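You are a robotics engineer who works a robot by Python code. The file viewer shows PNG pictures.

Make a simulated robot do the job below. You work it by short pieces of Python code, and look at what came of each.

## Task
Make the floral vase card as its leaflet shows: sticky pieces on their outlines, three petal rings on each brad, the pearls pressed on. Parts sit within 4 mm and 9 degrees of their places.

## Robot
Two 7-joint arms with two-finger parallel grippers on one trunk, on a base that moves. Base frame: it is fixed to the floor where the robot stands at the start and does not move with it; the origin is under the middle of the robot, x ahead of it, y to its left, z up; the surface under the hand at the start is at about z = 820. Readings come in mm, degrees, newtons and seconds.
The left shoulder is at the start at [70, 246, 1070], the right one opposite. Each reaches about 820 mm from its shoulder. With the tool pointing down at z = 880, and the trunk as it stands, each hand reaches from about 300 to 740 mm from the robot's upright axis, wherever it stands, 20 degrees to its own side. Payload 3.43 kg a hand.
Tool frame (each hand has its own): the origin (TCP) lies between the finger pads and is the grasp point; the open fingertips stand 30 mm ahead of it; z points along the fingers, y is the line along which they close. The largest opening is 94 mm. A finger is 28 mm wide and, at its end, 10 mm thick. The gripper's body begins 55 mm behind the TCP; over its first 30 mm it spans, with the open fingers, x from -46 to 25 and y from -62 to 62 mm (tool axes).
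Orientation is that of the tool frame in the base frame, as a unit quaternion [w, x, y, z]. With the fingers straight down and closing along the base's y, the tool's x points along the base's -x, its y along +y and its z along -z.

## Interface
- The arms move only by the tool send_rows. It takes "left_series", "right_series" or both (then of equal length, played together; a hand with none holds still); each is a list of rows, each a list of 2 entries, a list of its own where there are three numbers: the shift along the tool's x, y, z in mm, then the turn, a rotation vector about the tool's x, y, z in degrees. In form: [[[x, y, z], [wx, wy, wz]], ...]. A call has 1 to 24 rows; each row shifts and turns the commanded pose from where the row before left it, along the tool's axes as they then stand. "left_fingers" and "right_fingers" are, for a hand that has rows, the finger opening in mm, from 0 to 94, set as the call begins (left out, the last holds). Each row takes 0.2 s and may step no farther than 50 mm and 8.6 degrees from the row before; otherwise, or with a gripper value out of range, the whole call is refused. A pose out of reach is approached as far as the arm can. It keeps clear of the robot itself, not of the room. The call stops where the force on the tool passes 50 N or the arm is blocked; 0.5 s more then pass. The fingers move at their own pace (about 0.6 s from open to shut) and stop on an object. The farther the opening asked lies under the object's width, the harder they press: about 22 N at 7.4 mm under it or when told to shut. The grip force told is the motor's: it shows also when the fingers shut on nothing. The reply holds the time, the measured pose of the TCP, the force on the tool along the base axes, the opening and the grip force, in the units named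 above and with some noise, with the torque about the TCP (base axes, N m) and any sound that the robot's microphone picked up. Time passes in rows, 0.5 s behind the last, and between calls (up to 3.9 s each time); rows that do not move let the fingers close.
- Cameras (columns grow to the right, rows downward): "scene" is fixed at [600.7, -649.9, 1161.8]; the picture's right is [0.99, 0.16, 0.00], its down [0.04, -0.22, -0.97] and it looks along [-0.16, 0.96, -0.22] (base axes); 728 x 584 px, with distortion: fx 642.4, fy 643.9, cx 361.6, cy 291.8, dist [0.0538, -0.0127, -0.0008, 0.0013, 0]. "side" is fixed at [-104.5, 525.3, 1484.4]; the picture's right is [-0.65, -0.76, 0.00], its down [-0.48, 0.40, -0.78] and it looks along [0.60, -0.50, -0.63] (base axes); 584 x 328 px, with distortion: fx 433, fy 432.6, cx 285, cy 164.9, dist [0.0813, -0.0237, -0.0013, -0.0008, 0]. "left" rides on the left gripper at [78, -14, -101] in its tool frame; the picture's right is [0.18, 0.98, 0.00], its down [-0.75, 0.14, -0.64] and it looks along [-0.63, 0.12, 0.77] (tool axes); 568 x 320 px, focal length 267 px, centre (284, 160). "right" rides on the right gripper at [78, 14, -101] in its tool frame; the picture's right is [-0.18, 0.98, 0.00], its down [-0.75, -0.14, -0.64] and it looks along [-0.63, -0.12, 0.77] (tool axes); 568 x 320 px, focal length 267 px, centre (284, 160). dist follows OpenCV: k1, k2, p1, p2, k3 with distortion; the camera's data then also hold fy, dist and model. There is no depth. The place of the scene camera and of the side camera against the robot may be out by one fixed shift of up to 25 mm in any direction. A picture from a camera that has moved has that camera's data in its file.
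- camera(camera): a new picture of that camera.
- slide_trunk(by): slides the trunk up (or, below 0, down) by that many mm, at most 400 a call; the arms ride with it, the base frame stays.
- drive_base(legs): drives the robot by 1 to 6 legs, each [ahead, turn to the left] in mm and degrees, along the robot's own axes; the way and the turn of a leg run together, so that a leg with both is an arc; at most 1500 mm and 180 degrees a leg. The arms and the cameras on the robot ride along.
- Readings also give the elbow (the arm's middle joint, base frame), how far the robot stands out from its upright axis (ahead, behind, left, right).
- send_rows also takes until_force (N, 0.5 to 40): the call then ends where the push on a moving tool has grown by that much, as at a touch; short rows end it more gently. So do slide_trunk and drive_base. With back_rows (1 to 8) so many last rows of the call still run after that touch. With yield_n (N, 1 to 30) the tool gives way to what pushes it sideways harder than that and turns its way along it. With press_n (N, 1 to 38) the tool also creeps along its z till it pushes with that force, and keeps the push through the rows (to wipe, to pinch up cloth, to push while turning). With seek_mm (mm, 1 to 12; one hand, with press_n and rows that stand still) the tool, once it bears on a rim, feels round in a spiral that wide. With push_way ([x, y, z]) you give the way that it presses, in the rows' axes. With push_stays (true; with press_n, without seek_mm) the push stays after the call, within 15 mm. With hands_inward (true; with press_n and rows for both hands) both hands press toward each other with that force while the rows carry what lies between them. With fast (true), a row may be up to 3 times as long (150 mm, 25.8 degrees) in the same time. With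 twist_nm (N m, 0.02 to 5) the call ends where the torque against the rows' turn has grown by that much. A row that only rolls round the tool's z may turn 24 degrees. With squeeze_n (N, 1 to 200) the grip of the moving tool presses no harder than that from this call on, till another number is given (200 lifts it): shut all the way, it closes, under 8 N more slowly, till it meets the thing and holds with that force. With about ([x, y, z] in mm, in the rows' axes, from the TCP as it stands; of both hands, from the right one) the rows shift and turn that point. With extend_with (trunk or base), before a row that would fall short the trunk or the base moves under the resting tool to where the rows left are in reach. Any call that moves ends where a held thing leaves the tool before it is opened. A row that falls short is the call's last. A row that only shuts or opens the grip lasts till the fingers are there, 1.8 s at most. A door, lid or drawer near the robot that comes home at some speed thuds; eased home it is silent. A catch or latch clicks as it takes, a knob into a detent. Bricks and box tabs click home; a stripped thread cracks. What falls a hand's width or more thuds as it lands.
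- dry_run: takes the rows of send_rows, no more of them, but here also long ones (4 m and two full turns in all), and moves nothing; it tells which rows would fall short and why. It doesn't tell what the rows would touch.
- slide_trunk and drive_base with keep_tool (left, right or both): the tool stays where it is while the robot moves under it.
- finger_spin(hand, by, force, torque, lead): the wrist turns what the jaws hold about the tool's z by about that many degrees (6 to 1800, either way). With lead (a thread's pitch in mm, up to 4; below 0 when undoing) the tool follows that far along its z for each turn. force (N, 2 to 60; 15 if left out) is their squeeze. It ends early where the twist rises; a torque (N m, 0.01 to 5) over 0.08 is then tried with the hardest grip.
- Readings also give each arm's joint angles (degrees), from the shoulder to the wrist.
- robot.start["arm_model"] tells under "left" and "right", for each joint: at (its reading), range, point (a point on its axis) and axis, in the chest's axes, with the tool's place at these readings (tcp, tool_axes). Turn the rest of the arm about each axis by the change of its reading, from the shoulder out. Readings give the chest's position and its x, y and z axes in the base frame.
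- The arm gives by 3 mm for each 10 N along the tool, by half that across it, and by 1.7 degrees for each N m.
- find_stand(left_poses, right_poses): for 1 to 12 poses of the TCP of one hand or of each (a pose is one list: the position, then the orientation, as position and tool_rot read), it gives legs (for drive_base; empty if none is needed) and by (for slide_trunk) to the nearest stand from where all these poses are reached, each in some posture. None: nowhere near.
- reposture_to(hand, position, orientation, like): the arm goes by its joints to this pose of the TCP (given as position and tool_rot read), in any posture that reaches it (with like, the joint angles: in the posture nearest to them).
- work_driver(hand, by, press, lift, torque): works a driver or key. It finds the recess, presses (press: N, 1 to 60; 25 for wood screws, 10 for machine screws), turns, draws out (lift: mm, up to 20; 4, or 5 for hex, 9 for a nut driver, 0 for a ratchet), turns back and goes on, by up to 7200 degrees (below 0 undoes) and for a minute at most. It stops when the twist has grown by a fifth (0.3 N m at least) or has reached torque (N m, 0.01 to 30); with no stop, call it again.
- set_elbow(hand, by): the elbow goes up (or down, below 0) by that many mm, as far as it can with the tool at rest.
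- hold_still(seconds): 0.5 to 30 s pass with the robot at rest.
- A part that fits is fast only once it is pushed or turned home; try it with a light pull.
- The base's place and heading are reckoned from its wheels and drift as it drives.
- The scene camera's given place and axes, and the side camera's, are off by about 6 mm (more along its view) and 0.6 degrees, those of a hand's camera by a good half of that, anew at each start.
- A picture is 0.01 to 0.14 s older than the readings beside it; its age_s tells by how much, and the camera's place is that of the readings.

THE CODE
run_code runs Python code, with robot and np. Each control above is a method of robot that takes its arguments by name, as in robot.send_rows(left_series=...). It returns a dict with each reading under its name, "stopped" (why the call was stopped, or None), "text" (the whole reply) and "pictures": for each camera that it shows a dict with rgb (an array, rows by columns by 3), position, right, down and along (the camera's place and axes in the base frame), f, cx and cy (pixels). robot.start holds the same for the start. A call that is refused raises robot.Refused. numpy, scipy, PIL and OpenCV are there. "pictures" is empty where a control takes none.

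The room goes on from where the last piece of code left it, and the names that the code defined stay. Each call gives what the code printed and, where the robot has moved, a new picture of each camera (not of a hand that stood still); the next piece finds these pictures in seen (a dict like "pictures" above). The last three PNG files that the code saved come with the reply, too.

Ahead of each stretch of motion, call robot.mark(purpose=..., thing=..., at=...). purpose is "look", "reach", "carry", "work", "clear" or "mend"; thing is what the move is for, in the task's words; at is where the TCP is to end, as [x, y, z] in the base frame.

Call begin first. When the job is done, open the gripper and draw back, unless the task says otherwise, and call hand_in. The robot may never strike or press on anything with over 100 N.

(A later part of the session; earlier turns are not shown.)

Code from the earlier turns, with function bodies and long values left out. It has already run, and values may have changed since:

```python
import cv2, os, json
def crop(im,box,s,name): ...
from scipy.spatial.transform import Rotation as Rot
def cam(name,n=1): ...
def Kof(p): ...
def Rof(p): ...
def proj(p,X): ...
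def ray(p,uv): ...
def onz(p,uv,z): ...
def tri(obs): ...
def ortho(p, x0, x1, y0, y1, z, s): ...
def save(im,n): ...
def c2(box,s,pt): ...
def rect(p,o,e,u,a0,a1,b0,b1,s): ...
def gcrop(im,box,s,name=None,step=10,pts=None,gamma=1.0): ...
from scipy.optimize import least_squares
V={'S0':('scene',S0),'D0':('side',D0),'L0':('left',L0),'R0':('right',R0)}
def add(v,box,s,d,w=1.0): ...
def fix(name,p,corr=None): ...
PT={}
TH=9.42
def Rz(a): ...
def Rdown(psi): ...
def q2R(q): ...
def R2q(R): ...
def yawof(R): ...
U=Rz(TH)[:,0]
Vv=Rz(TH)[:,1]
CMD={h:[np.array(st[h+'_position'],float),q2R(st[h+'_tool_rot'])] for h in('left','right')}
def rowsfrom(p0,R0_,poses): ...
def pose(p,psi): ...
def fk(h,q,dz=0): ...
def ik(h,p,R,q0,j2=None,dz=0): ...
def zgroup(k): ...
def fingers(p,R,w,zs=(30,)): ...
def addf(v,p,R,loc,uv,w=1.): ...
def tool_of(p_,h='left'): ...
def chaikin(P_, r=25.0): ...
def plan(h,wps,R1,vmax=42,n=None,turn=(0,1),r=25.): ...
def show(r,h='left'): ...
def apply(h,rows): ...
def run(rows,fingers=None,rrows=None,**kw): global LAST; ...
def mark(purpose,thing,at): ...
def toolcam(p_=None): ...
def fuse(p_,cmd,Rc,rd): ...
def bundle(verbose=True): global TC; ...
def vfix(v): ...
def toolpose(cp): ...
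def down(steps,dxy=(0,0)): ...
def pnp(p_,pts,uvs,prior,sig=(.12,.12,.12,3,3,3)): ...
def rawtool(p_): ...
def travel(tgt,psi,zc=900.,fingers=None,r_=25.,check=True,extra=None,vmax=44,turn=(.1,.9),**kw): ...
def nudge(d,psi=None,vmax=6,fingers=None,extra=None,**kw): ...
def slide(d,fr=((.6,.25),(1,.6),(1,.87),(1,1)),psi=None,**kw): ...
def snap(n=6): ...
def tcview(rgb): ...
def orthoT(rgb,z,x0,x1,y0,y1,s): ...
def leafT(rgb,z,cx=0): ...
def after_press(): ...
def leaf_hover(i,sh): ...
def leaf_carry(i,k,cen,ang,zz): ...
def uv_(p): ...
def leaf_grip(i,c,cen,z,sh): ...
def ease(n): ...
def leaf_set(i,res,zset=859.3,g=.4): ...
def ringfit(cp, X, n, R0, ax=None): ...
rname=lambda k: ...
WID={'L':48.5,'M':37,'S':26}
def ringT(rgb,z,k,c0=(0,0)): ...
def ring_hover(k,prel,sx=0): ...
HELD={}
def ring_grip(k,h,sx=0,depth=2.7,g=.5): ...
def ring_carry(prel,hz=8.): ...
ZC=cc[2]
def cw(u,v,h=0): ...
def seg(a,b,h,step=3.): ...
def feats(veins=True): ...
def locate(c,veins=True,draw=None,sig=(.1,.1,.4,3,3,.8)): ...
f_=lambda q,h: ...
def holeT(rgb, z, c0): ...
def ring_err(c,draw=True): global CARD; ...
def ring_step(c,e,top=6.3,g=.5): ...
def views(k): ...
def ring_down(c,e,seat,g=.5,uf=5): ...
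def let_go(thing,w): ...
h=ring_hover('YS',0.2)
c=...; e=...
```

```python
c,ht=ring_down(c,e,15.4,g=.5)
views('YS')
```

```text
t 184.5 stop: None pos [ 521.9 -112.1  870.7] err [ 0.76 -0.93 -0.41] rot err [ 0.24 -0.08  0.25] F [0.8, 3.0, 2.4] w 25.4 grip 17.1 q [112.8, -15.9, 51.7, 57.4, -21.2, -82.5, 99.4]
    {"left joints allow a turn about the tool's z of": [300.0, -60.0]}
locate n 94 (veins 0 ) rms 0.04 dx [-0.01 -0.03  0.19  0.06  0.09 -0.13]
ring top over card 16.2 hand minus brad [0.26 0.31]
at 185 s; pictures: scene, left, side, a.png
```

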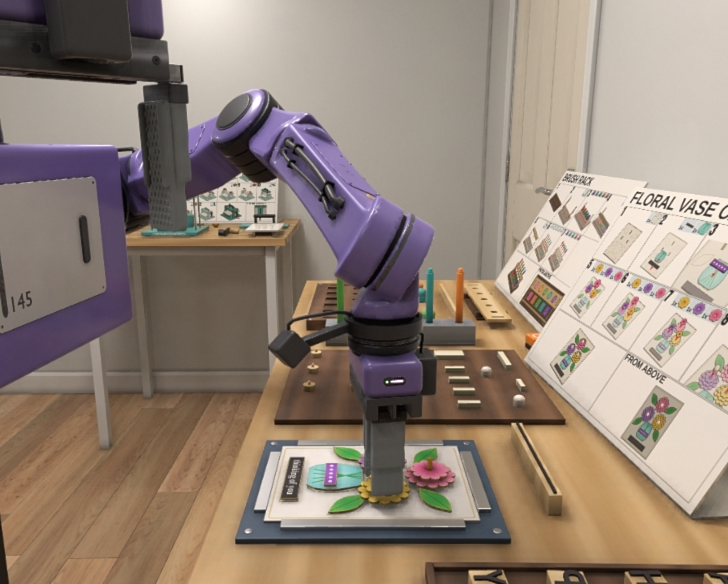

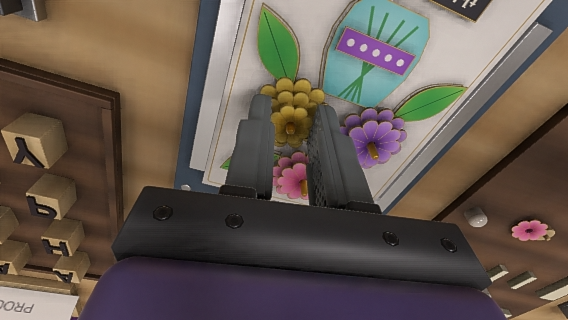

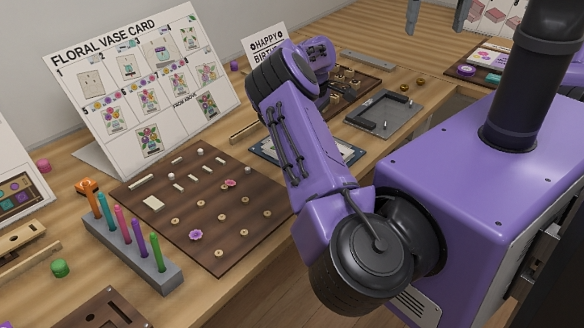

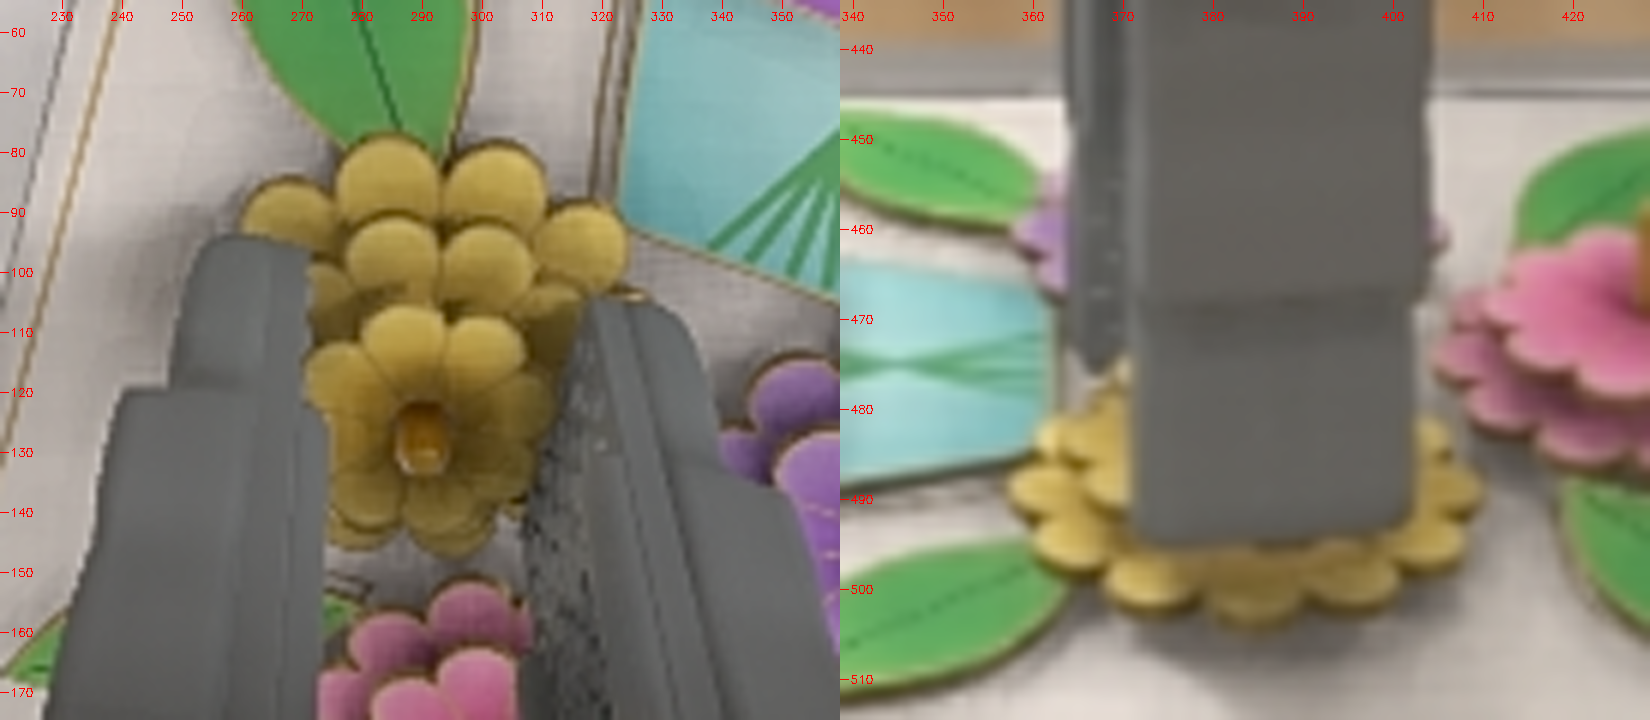

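```python
KEEP={'ys':snap(8)}
let_go(rname('YS'),32)
CARD=np.array([-.2,-1.2,0])
h=ring_hover('PuS',-16.7)
assert h is not None and abs(h[1][1])<3.5 and abs(h[1][0])<6
KEEP['pus']=h[0]
if ring_grip('PuS',h,depth=2.4,g=.6):
    c=ring_carry(7.5,hz=5)
    e=ring_err(c)
    c,e=ring_step(c,e,top=5.9)
    views('PuS')
```

```text
t 185.2 stop: None pos [ 522.2 -112.3  871.5] err [ 1.06 -1.13 -1.61] rot err [0.11 0.02 0.23] F [0.1, 2.3, -0.3] w 25.4 grip 17.2 q [112.9, -15.7, 51.8, 57.5, -21.0, -82.5, 99.2]
    {"left joints allow a turn about the tool's z of": [300.0, -60.0]}
t 185.7 stop: None pos [ 522.2 -112.7  871.6] err [ 1.06 -1.53 -1.51] rot err [0.11 0.02 0.23] F [0.2, -0.2, -0.4] w 32.1 grip 0.1 q [112.9, -15.7, 51.8, 57.4, -21.0, -82.6, 99.2]
    {'left_mean force': [0.03, 0.68, -0.32], 'right_mean force': [-0.36, -0.13, 0.1], "left joints allow a turn about the tool's z of": [300.0, -60.0]}
t 189.0 stop: None pos [429.5 280.2 877.4] err [-1.    0.24 -0.56] rot err [0.13 0.22 0.06] F [-0.8, 0.2, 0.5] w 37.1 grip 0.1 q [139.7, 60.9, 34.3, 121.2, -51.2, -84.2, 63.8]
    {"left joints allow a turn about the tool's z of": [240.0, -200.0]}
ring in tool [-2.58  1.01] r 13.02 phase 21.9 z 38.8 world [431.51 280.67 838.96] vs [430.5  279.96 838.96]
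t 190.1 stop: None pos [431.5 281.  866.7] err [-0.1   0.37  0.14] rot err [0.13 0.22 0.06] F [0.1, -0.3, -0.2] w 37.1 grip 0.0 q [137.8, 60.3, 34.0, 120.4, -52.9, -82.1, 62.9]
    {"left joints allow a turn about the tool's z of": [240.0, -200.0]}
t 190.8 stop: None pos [431.6 280.9 866.6] err [0.   0.27 0.04] rot err [0.13 0.22 0.06] F [-0.6, -0.2, -0.6] w 25.2 grip 17.3 q [137.7, 60.2, 34.1, 120.4, -52.9, -82.1, 62.9]
    {'left_mean force': [-0.04, -0.01, -0.12], 'right_mean force': [-0.06, 0.28, -0.14], "left joints allow a turn about the tool's z of": [240.0, -200.0]}
held [-1.05  0.56] r 13.21 phase 21.5 z 28.0
yaw 6.54796007146564
t 193.9 stop: None pos [514.5 -56.1 889.3] err [1.61 0.17 0.25] rot err [0.1  0.13 0.13] F [-0.4, 0.9, 0.3] w 25.2 grip 17.6 q [119.2, -4.4, 52.4, 73.3, -24.5, -78.7, 96.5]
    {"left joints allow a turn about the tool's z of": [300.0, -90.0]}
ring minus brad [ 1.45  0.48 10.68]
locate n 87 (veins 0 ) rms 0.04 dx [ 0.   -0.02  0.06  0.46 -0.86  0.09]
hole [-1.54  0.36] 2.59 error u,v 1.02 0.35 ring top over brad tip 9.1 card shift [ 0.56 -1.38  0.  ]
t 194.8 stop: None pos [513.9 -56.5 884. ] err [ 0.48 -0.19 -1.85] rot err [0.1  0.13 0.13] F [-0.4, 0.4, 0.1] w 25.2 grip 17.4 q [118.9, -4.7, 52.2, 73.1, -24.7, -78.3, 96.5]
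    {"left joints allow a turn about the tool's z of": [300.0, -90.0]}
locate n 88 (veins 0 ) rms 0.06 dx [-0.01 -0.03  0.09  0.24  1.08 -0.34]
hole [-1.56  0.35] 2.57 error u,v 0.69 -0.58 ring top over brad tip 5.9 card shift [-0.28 -1.81  0.  ]
at 195 s; pictures: scene, left, side, a.png
```

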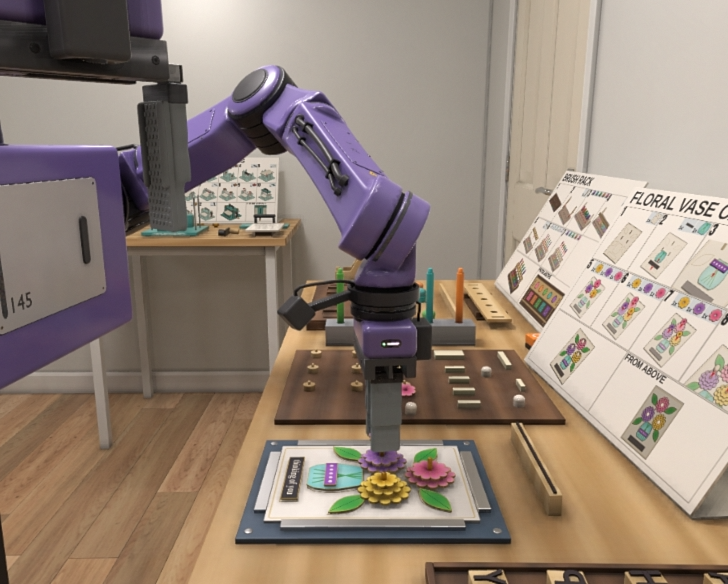

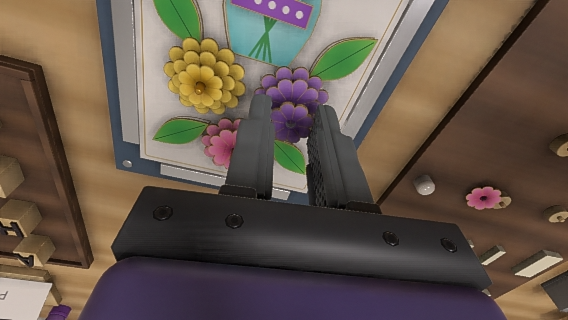

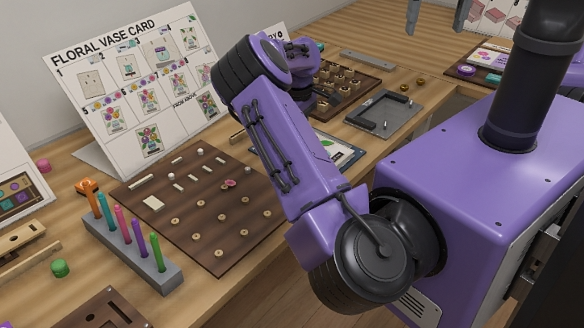

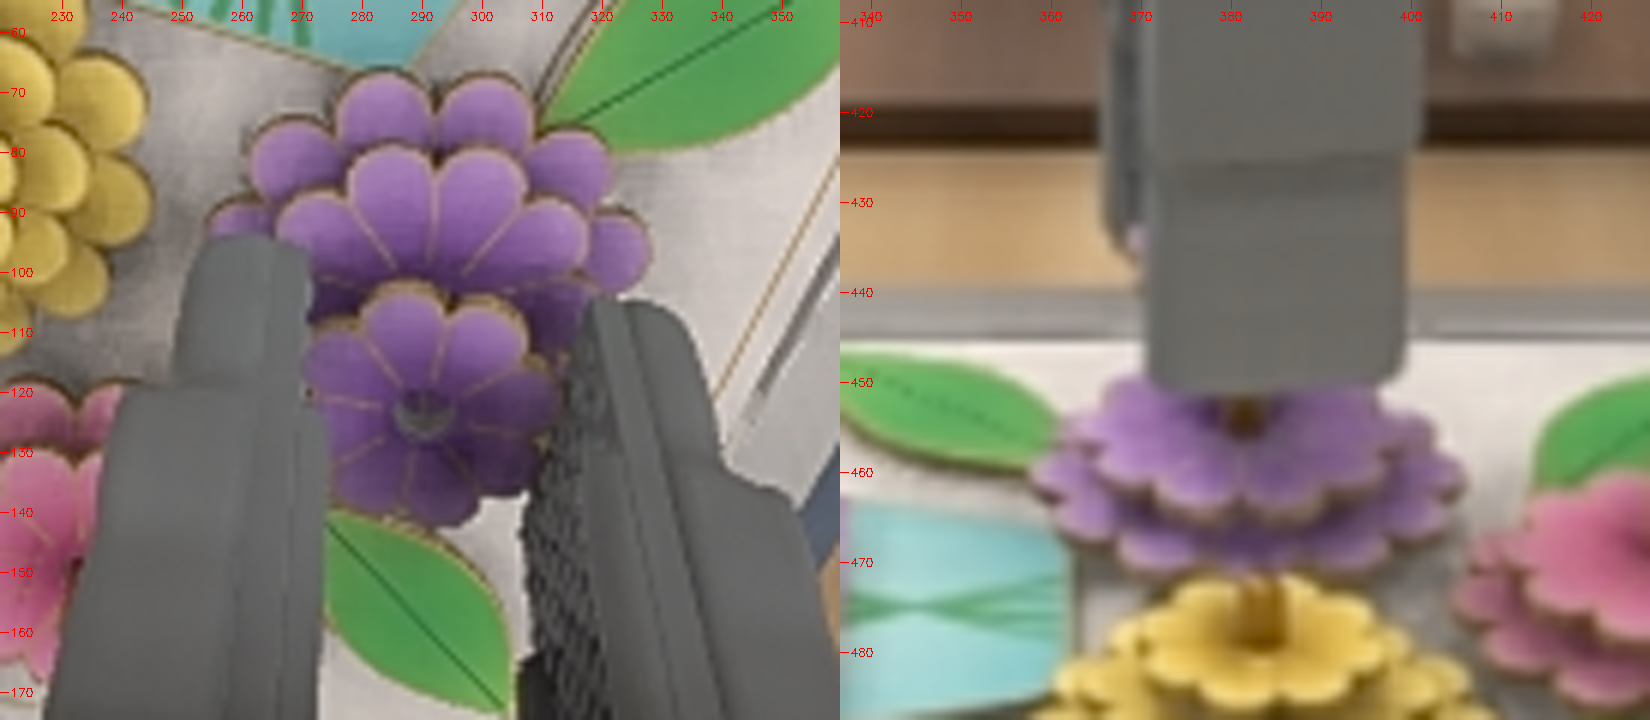

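```python
KEEP['pus2']=c
c,ht=ring_down(c,e,15.6,g=.7)
views('PuS'); KEEP['pus3']=c
VS={'S0':vfix('S0'),'D0':vfix('D0'),'L0':vfix('L0'),'ys':KEEP['ys'],'pus2':KEEP['pus2'],'pus':KEEP['pus'],'LF':None}
ims=[]
for k,cp in VS.items():
    if cp is None: continue
    q=proj(cp,PT['PiS'])[0]; print(k,q); x,y=int(q[0]),int(q[1])
    if 28<x<cp['rgb'].shape[1]-28 and 24<y<cp['rgb'].shape[0]-24: ims.append(gcrop(cp['rgb'],(x-28,y-24,x+28,y+24),10,gamma=.75,pts=[q]))
while len(ims)<6: ims.append(ims[0]*0)
save(np.vstack([np.hstack(ims[:3]),np.hstack(ims[3:6])]),'b.png')
```

```text
t 196.8 stop: stopped in row 8 (left hand): the force on the tool changed by as much as was asked; the commanded pose now lies on the row's line, as far along as the tool got pos [511.4 -56.1 881.7] err [-1.47 -0.11 10.18] rot err [0.1  0.13 0.13] F [0.7, -0.3, 0.1] w 25.1 grip 17.3 q [119.0, -4.7, 51.7, 73.8, -24.9, -77.3, 96.2]
    {"left joints allow a turn about the tool's z of": [300.0, -90.0], 'stopped in row 8 (left hand)': "the force on the tool changed by as much as was asked; the commanded pose now lies on the row's line, as far along as the tool got"}
locate n 89 (veins 0 ) rms 0.07 dx [ 0.01 -0.05  0.11  0.04  0.09  0.18]
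ring top over card 25.5 hand minus brad [-0.95  0.66]
S0 [405.01 389.07]
D0 [229.86 182.54]
L0 [85.23 89.36]
ys [530.58 229.97]
pus2 [485.48 198.85]
pus [110.34 196.51]
at 197 s; pictures: scene, left, side, a.png, b.png
```

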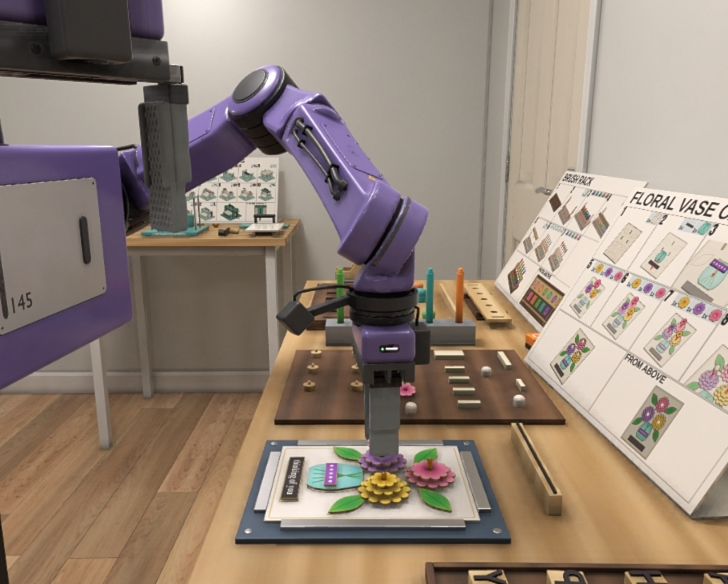

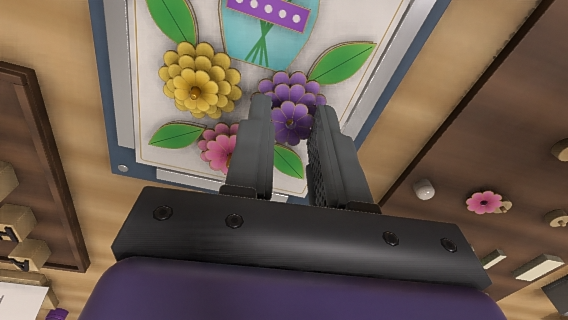

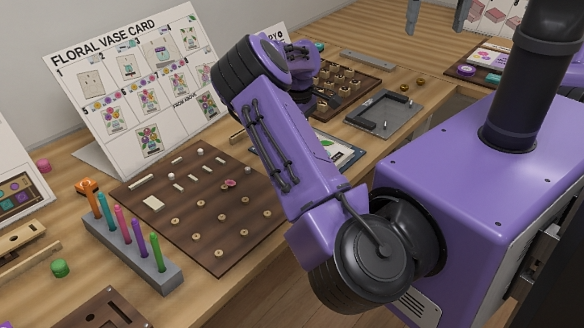

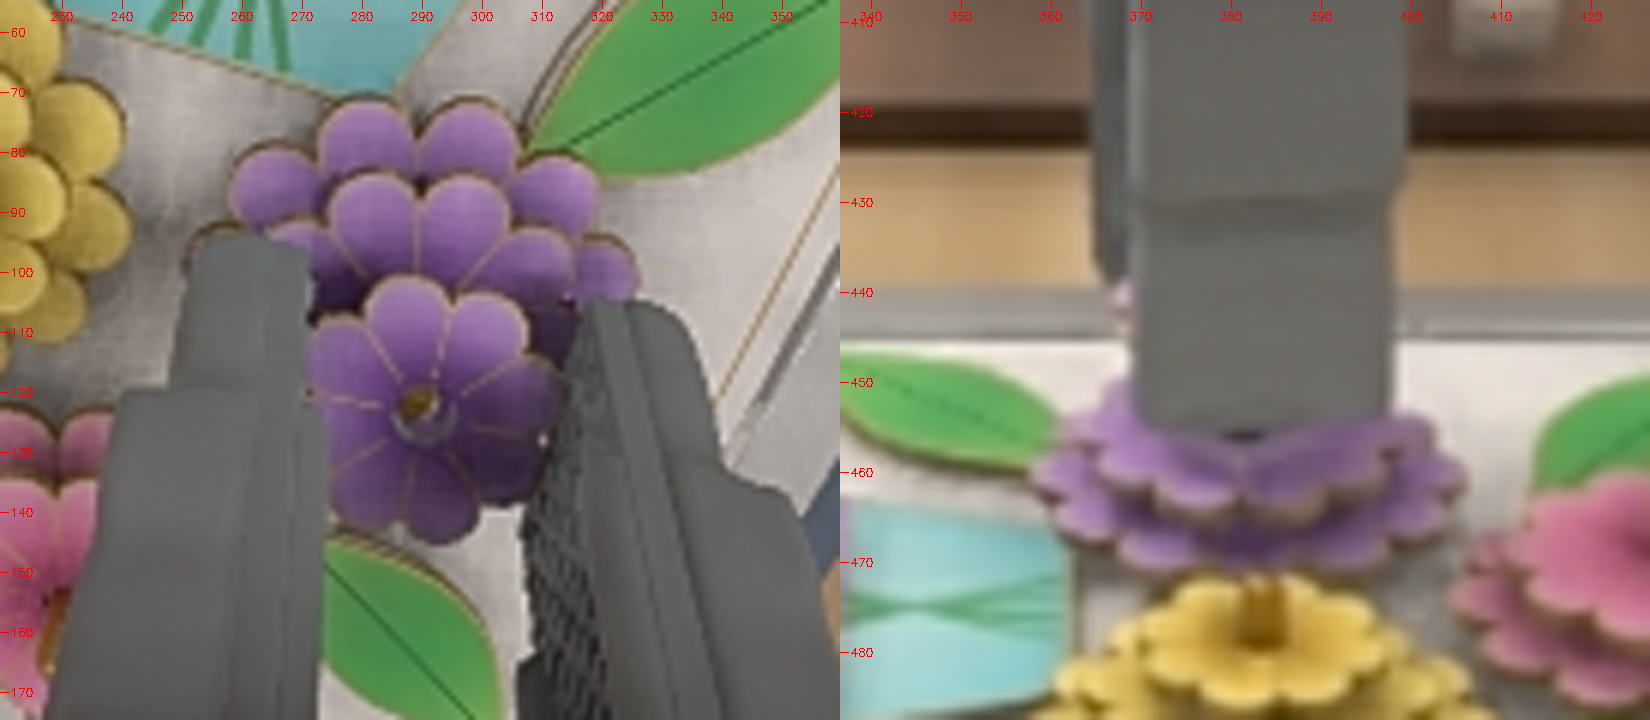

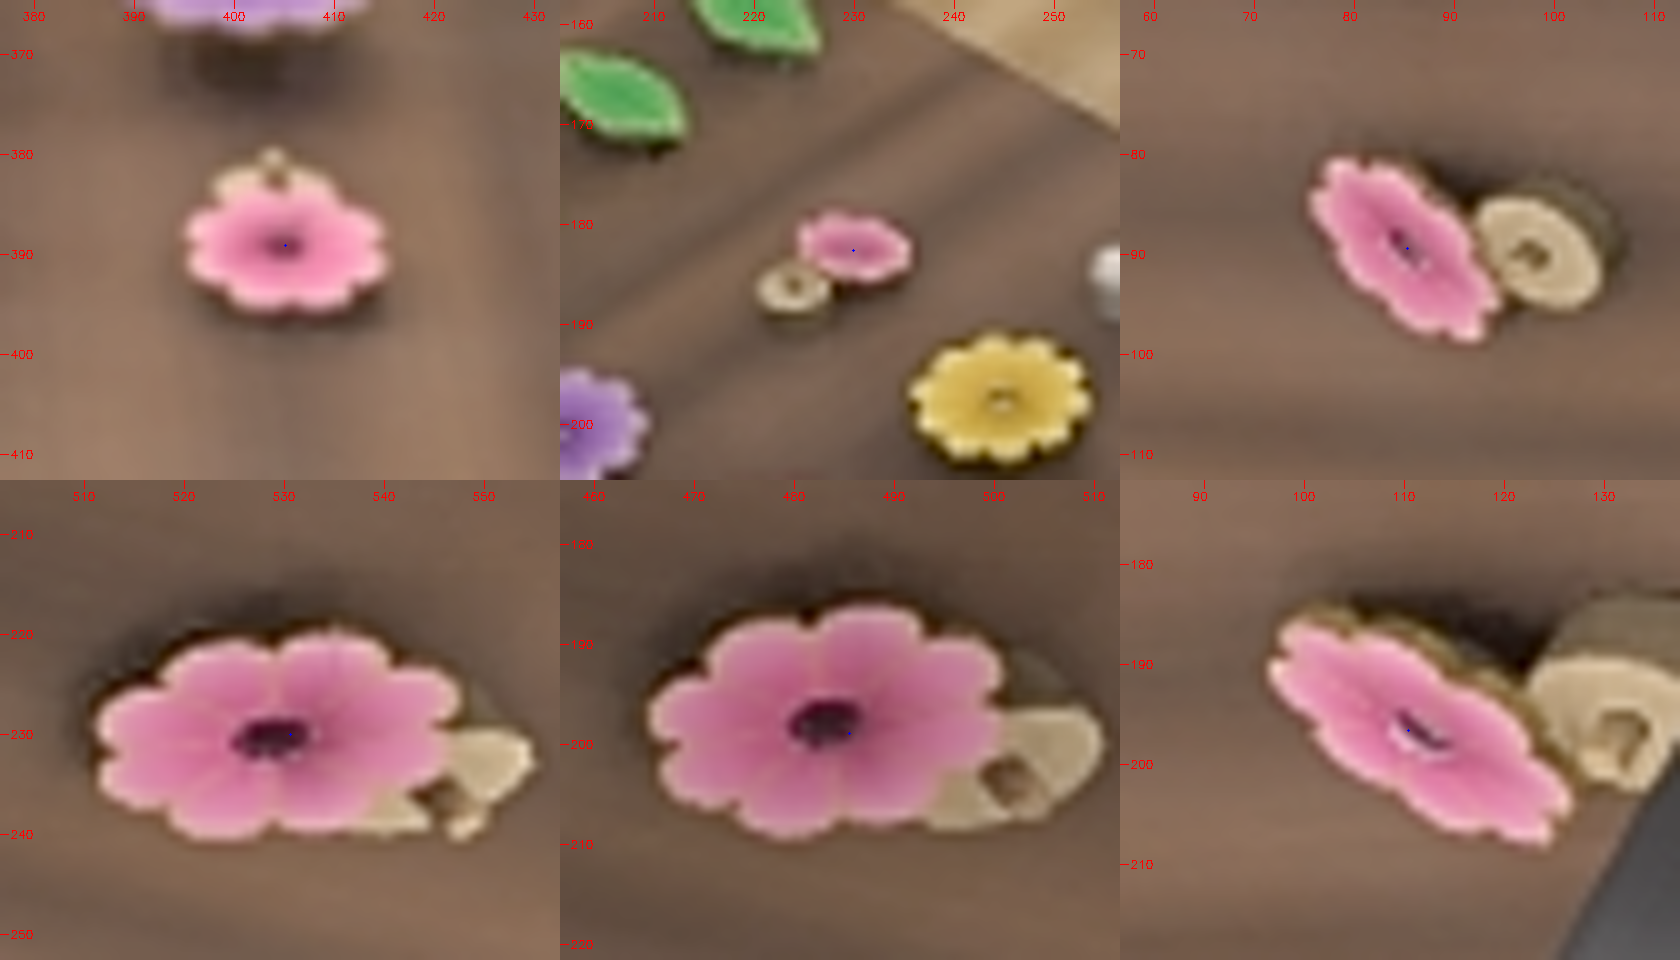

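```python
mark('carry',rname('PuS'),[512.3,-56.7,872])
r=run(down([0,.8,.8,1,1.4,2,2,1.2,.6],(.8,-.55)),until_force=5)
if r['stopped']: CMD['left'][0]=np.array(r['left_position'])-[0,0,1.]
c=snap(6); cp=locate(c,veins=False); pt,Rt=cp['tool']
print('ring top over card',round(pt[2]-HELD['z']-ZC,1),'hand minus brad',(pt+Rt@np.r_[HELD['use'],0]-PT['bLc'])[:2])
views('PuS')
```

```text
t 199.2 stop: stopped in row 9 (left hand): the force on the tool changed by as much as was asked; the commanded pose now lies on the row's line, as far along as the tool got pos [513.6 -55.6 873.9] err [1.4  1.05 3.  ] rot err [0.1  0.13 0.13] F [0.1, 0.4, 0.0] w 25.1 grip 18.1 q [118.2, -5.2, 51.1, 73.1, -25.1, -76.6, 95.7]
    {"left joints allow a turn about the tool's z of": [300.0, -90.0], 'stopped in row 9 (left hand)': "the force on the tool changed by as much as was asked; the commanded pose now lies on the row's line, as far along as the tool got"}
locate n 90 (veins 0 ) rms 0.06 dx [ 0.   -0.06  0.1  -0.07 -0.63  0.2 ]
ring top over card 18.5 hand minus brad [1.02 0.4 ]
at 199 s; pictures: scene, left, side, a.png
```

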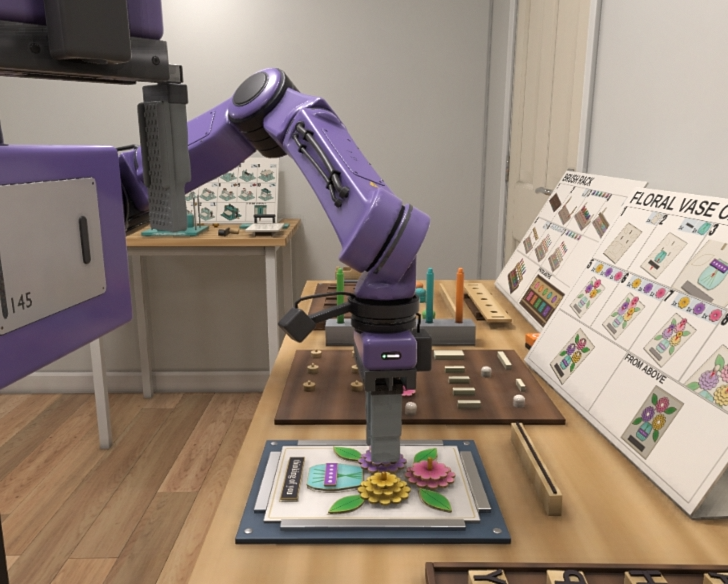

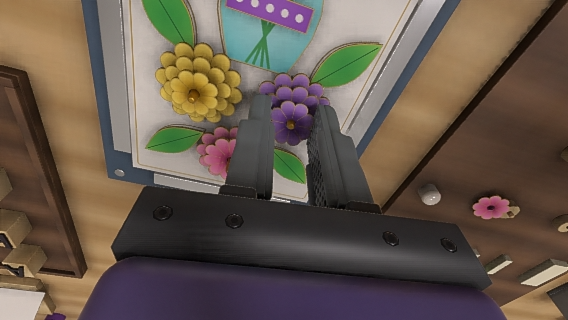

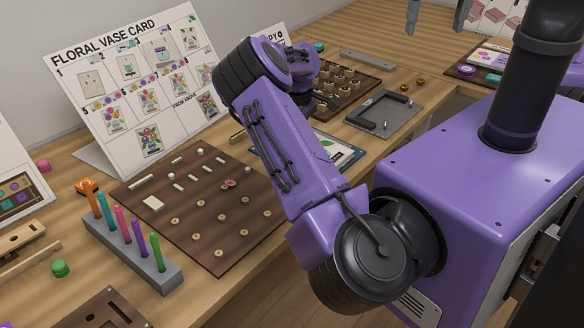

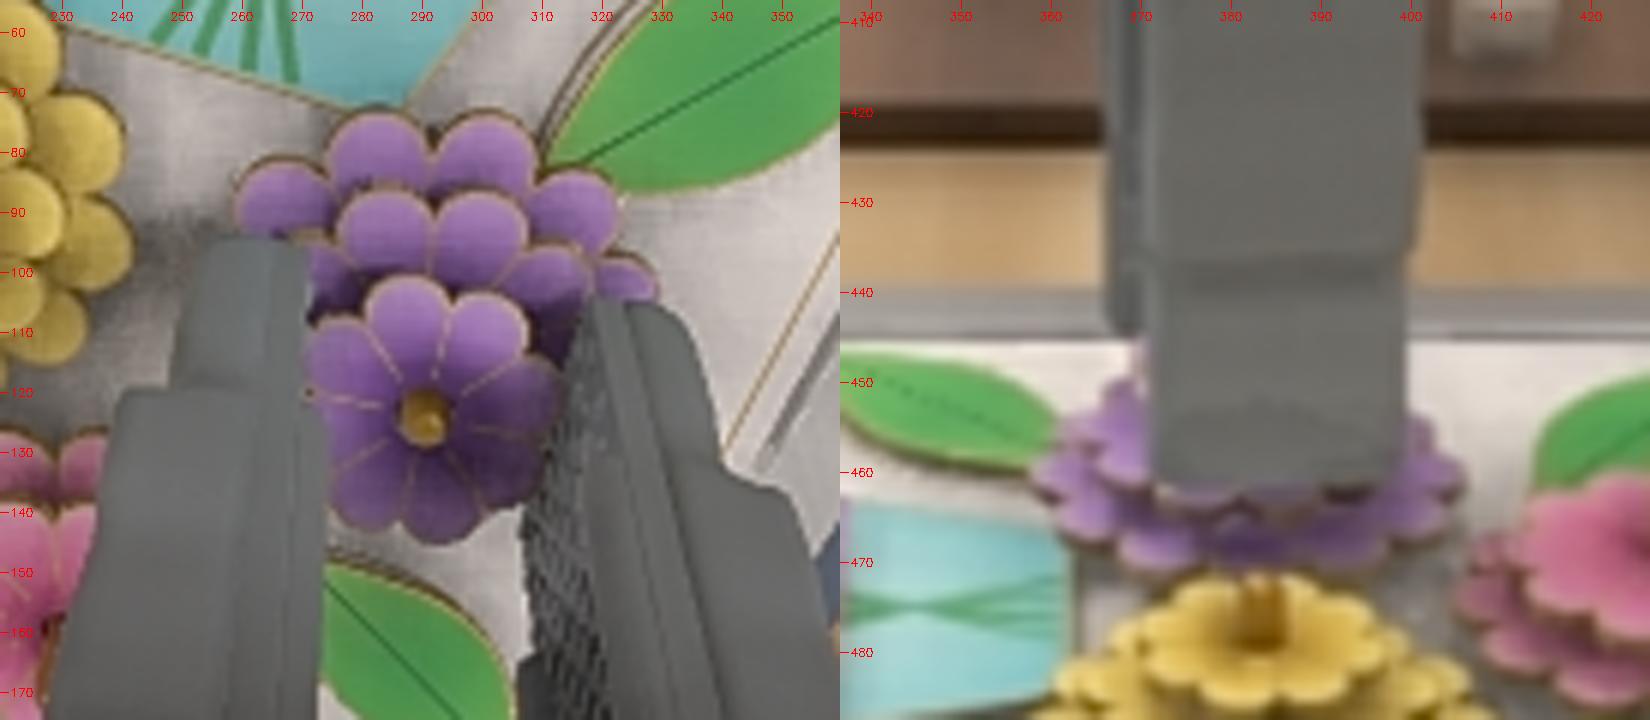

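```python
KEEP['pus4']=c
let_go(rname('PuS'),33)
c=snap(6); KEEP['pus5']=c; views('PuS')
```

```text
t 199.8 stop: None pos [513.  -56.  872.1] err [-0.6 -0.4 -0.8] rot err [0.1  0.13 0.13] F [-0.1, -0.8, -0.7] w 33.1 grip 0.0 q [118.2, -5.4, 51.1, 73.1, -25.0, -76.6, 95.8]
    {'left_mean force': [0.01, 0.74, 0.16], 'right_mean force': [-0.25, -0.06, 0.24], "left joints allow a turn about the tool's z of": [300.0, -90.0]}
at 200 s; pictures: scene, left, side, a.png
```

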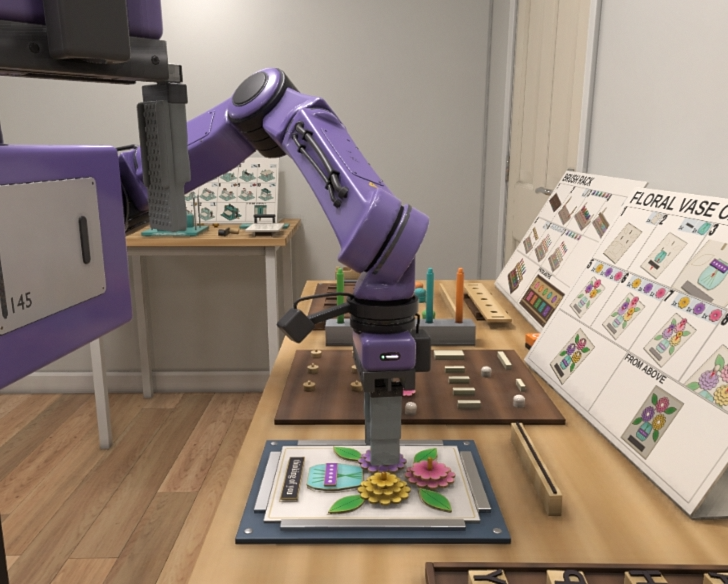

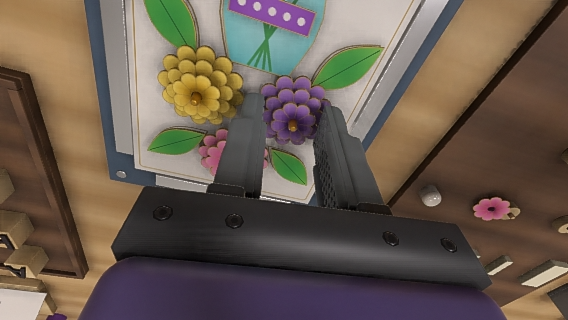

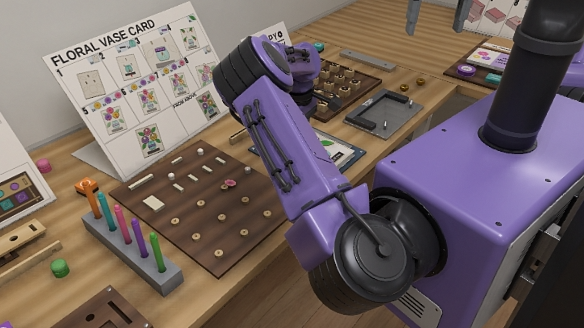

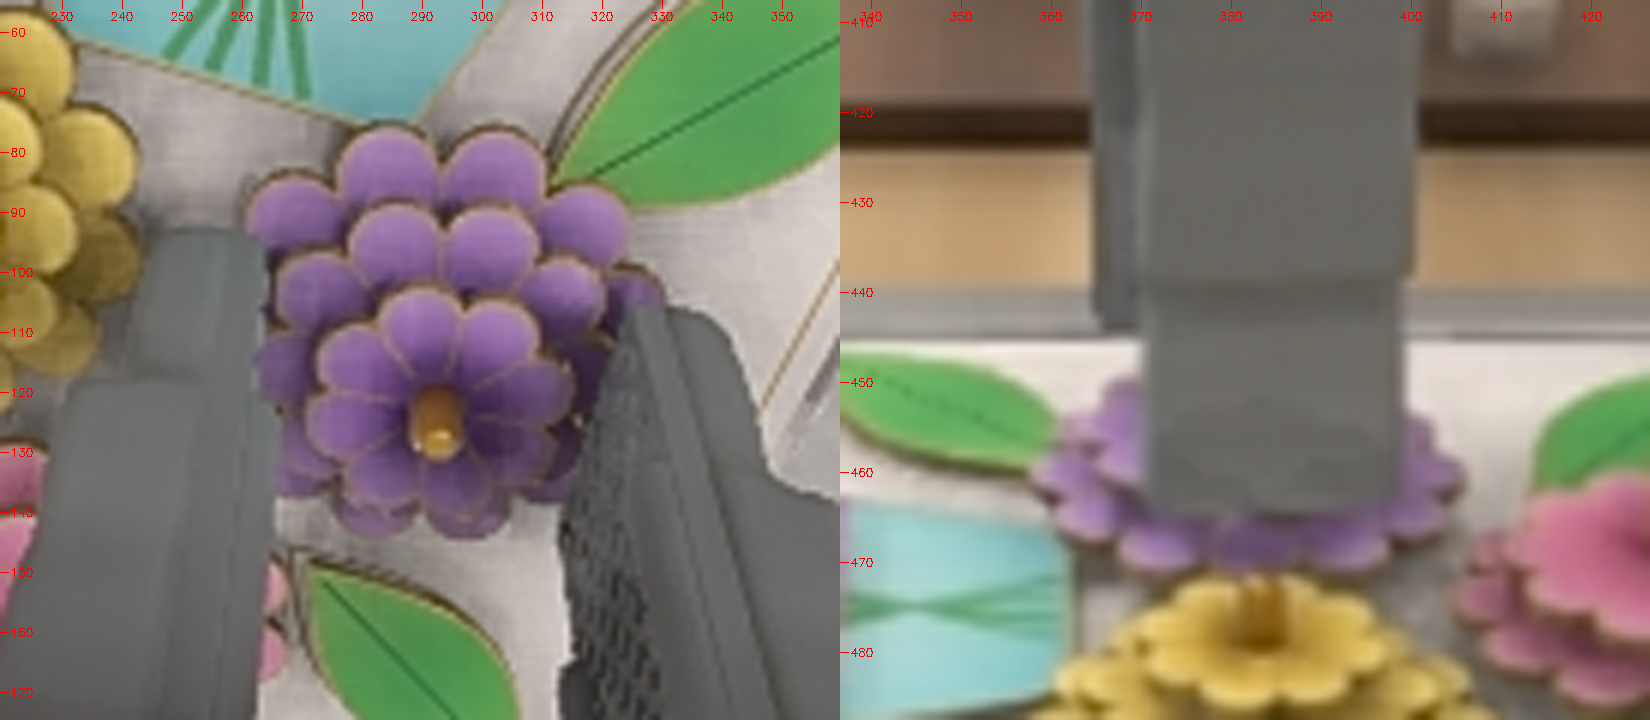

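```python
Sx=cam('scene',12); Dx=cam('side',12); c=snap(12); KEEP['pus6']=c
cp=locate(c,veins=False)
VW={'L6':cp,'S0':vfix('S0'),'D0':vfix('D0'),'L0':vfix('L0'),'ys':KEEP['ys'],'pus':KEEP['pus'],'pus2':KEEP['pus2'],'pus3':KEEP['pus3']}
print(list(V.keys()))
tiles=[]
for k,v in VW.items():
    u=proj(v,PT['PiS'])[0]; d=np.linalg.norm(PT['PiS']-v['position']); hw=int(v['f']*32/d)+1
    x,y=int(u[0]),int(u[1]); print(k,u,round(d),v['position'])
    H,W=v['rgb'].shape[:2]
    pad=cv2.copyMakeBorder(v['rgb'],100,100,100,100,cv2.BORDER_CONSTANT)
    t=cv2.resize(pad[y+100-hw:y+100+hw,x+100-hw:x+100+hw],(400,400),interpolation=cv2.INTER_CUBIC); cv2.putText(t,k,(5,20),0,.7,(255,255,0),2); tiles.append(t)
save(np.vstack([np.hstack(tiles[:4]),np.hstack(tiles[4:])]),'a.png')
```

```text
locate n 93 (veins 0 ) rms 0.06 dx [-0.02 -0.03  0.07 -1.31 -0.14 -1.19]
['S0', 'D0', 'L0', 'R0', 'L1', 'S1', 'L2', 'L3', 'L4', 'TC', 'S4', 'L8']
L6 [491.25 208.34] 288 [440.81 -97.32 979.03]
S0 [405.01 389.07] 859 [ 592.43 -655.21 1152.3 ]
D0 [229.86 182.54] 981 [-120.04  516.66 1475.08]
L0 [85.23 89.36] 467 [ 309.26  375.65 1176.93]
ys [530.58 229.97] 334 [ 451.12 -155.98  975.74]
pus [110.34 196.51] 264 [346.37 270.89 983.31]
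pus2 [485.48 198.85] 294 [440.99 -98.21 989.76]
pus3 [485.   202.37] 292 [439.31 -97.07 986.28]
at 200 s; pictures: a.png
```

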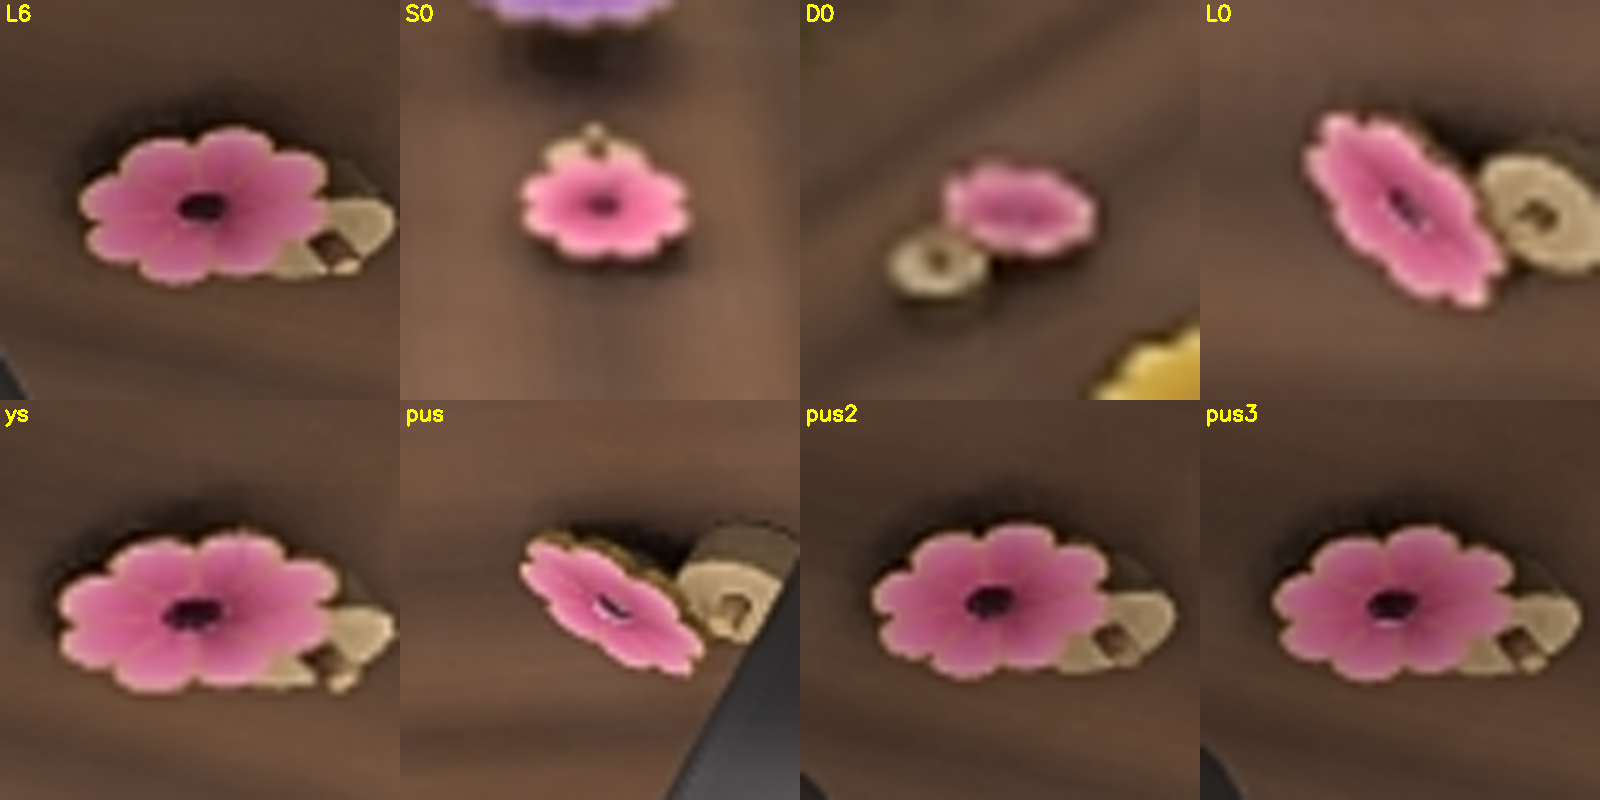

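```python
def pinkedge(v,P,rad=19):
    u=proj(v,P)[0]; d=np.linalg.norm(P-v['position']); hw=int(v['f']*30/d)+2; x,y=int(u[0]),int(u[1]); s=8
    pad=cv2.copyMakeBorder(v['rgb'],100,100,100,100,cv2.BORDER_REPLICATE)
    t=cv2.resize(pad[y+100-hw:y+100+hw,x+100-hw:x+100+hw].astype(np.float32),None,fx=s,fy=s,interpolation=cv2.INTER_CUBIC)
    pk=(t[...,0]+t[...,2])/2-t[...,1]
    ref=np.percentile(pk,97); bg=np.median(pk); m=(pk>bg+.38*(ref-bg)).astype(np.uint8)
    n,lab,st,cen=cv2.connectedComponentsWithStats(m); j=1+np.argmin([np.hypot(*(cen[i]-hw*s))+(1e3 if st[i,4]<500 else 0) for i in range(1,n)])
    cs,_=cv2.findContours((lab==j).astype(np.uint8),cv2.RETR_EXTERNAL,cv2.CHAIN_APPROX_NONE); C=max(cs,key=len)[:,0].astype(float)
    C=C[::max(1,len(C)//120)]
    return (C+.5)/s-.5+[x-hw,y-hw]
def ringR(x): # tilt rotvec (a about U, b about V), then card yaw
    return Rot.from_rotvec(np.radians(x[0]*U+x[1]*Vv)).as_matrix()@Rz(TH)
def ring3(x,th):
    r=x[6]+(x[7]-x[6])*np.abs(np.cos(4*(th-np.radians(x[5]))))**.7
    return x[2:5]+(ringR(x)@np.stack([r*np.cos(th),r*np.sin(th),0*th])).T
from scipy.spatial import cKDTree
def fitring(VW,x0,offsig=None,P=None):
    E={k:pinkedge(v,x0[2:5] if P is None else P) for k,v in VW.items()}; ks=list(VW); th=np.radians(np.arange(0,360,.25))
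    def f(z):
        x=z[:8]; out=[]
        for i,k in enumerate(ks):
            o=z[8+2*i:10+2*i]; uv=proj(VW[k],ring3(x,th))+o
            d,j=cKDTree(uv).query(E[k]); t=uv[(j+1)%len(uv)]-uv[j-1]; t/=np.linalg.norm(t,axis=1)[:,None]+1e-9
            dd=E[k]-uv[j]; out.append((dd[:,0]*t[:,1]-dd[:,1]*t[:,0])/.3*.3); out.append(o/(offsig or {}).get(k,.7))
        return np.concatenate(out)
    s=least_squares(f,np.r_[x0,np.zeros(2*len(ks))],loss='soft_l1',f_scale=.5,diff_step=None,x_scale=1.,method='trf',jac='3-point')
    return s.x[:8],s.x[8:].reshape(-1,2),E,np.sqrt(np.mean(s.fun**2))
x0=np.r_[20,0,PT['PiS'],22.5,11,13.5]
xr,off,E,rms=fitring(VW,x0); print(xr,rms); print(off)
tiles=[]
for i,(k,v) in enumerate(VW.items()):
    u=proj(v,PT['PiS'])[0]; d=np.linalg.norm(PT['PiS']-v['position']); hw=int(v['f']*32/d)+1; x,y=int(u[0]),int(u[1])
    pad=cv2.copyMakeBorder(v['rgb'],100,100,100,100,cv2.BORDER_CONSTANT); s=200/hw
    t=cv2.resize(pad[y+100-hw:y+100+hw,x+100-hw:x+100+hw],(400,400),interpolation=cv2.INTER_CUBIC)
    for q in proj(v,ring3(xr,np.radians(np.arange(0,360,3.))))+off[i]: cv2.circle(t,(int((q[0]-x+hw+.5)*s),int((q[1]-y+hw+.5)*s)),1,(0,255,0),-1)
    tiles.append(t)
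save(np.vstack([np.hstack(tiles[:4]),np.hstack(tiles[4:])]),'a.png')
```

```text
[ 15.17  -1.04 519.97 138.89 832.84  22.09  10.25  12.77] 0.25627079626736654
[[ 1.45  0.14]
 [-0.78 -0.28]
 [ 0.3  -0.41]
 [-0.8  -0.36]
 [ 0.05  0.26]
 [ 0.24  0.3 ]
 [-0.77 -1.23]
 [ 0.11 -0.27]]
at 200 s; pictures: a.png
```

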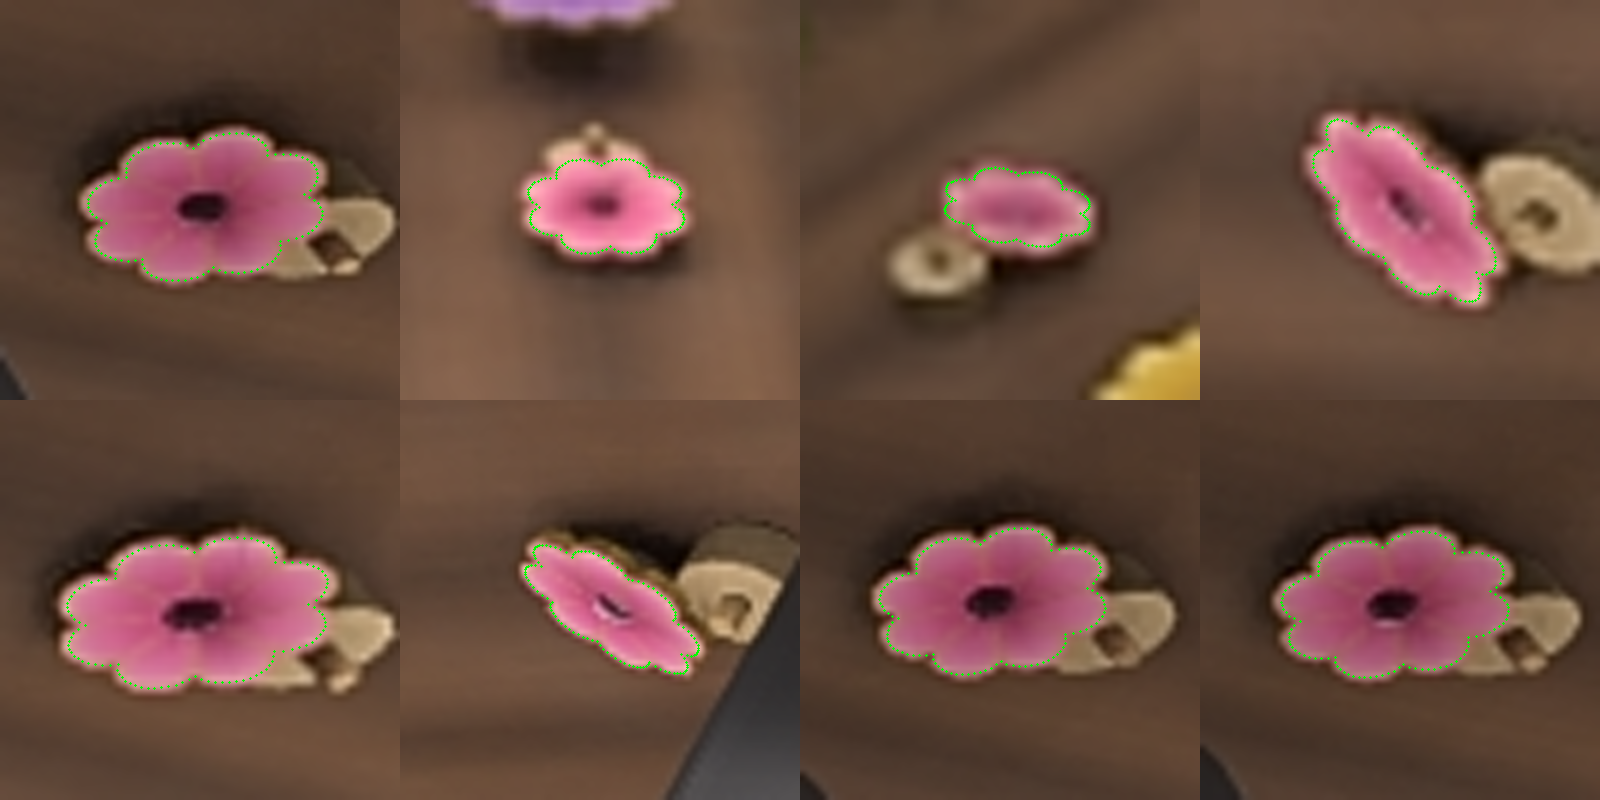

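```python
PT['PiS']=xr[2:5].copy()
def travelR(tgt,R1,zc=900.,fingers=None,r_=25.,vmax=44,turn=(.1,.9),go=True,**kw):
    p0=CMD['left'][0]; tgt=np.array(tgt,float)
    w=[np.array([p0[0],p0[1],max(zc,p0[2])]),np.array([tgt[0],tgt[1],max(zc,tgt[2])])]
    w=[q for q in w if np.linalg.norm(q-p0)>.5 and np.linalg.norm(q-tgt)>.5]+[tgt]
    rows=plan('left',w,R1,r=r_,vmax=vmax,turn=turn)
    print(len(rows),'rows, max step',max(np.linalg.norm(a) for a,b in rows),max(np.linalg.norm(b) for a,b in rows))
    t=robot.dry_run(left_series=rows)['text']
    if not t.startswith('every') or not go: print('NOT RUN',t); return None
    return run(rows,fingers=fingers,**kw)
RPi=Rot.from_rotvec(np.radians(15.2*U-.5*Vv)).as_matrix()@Rdown(TH-90.3)
tgt=PT['PiS']-RPi@np.array([-2.5,0,39.]); print(tgt,RPi)
travelR(tgt,RPi,zc=908,turn=(.05,.95),go=False)
```

```text
[520.93 131.13 871.13] [[-0.15  0.99 -0.03]
 [ 0.95  0.16  0.26]
 [ 0.26  0.01 -0.96]]
18 rows, max step 17.50669923281936 7.898172105706857
NOT RUN every row is in reach
at 200 s; pictures: scene, side
```

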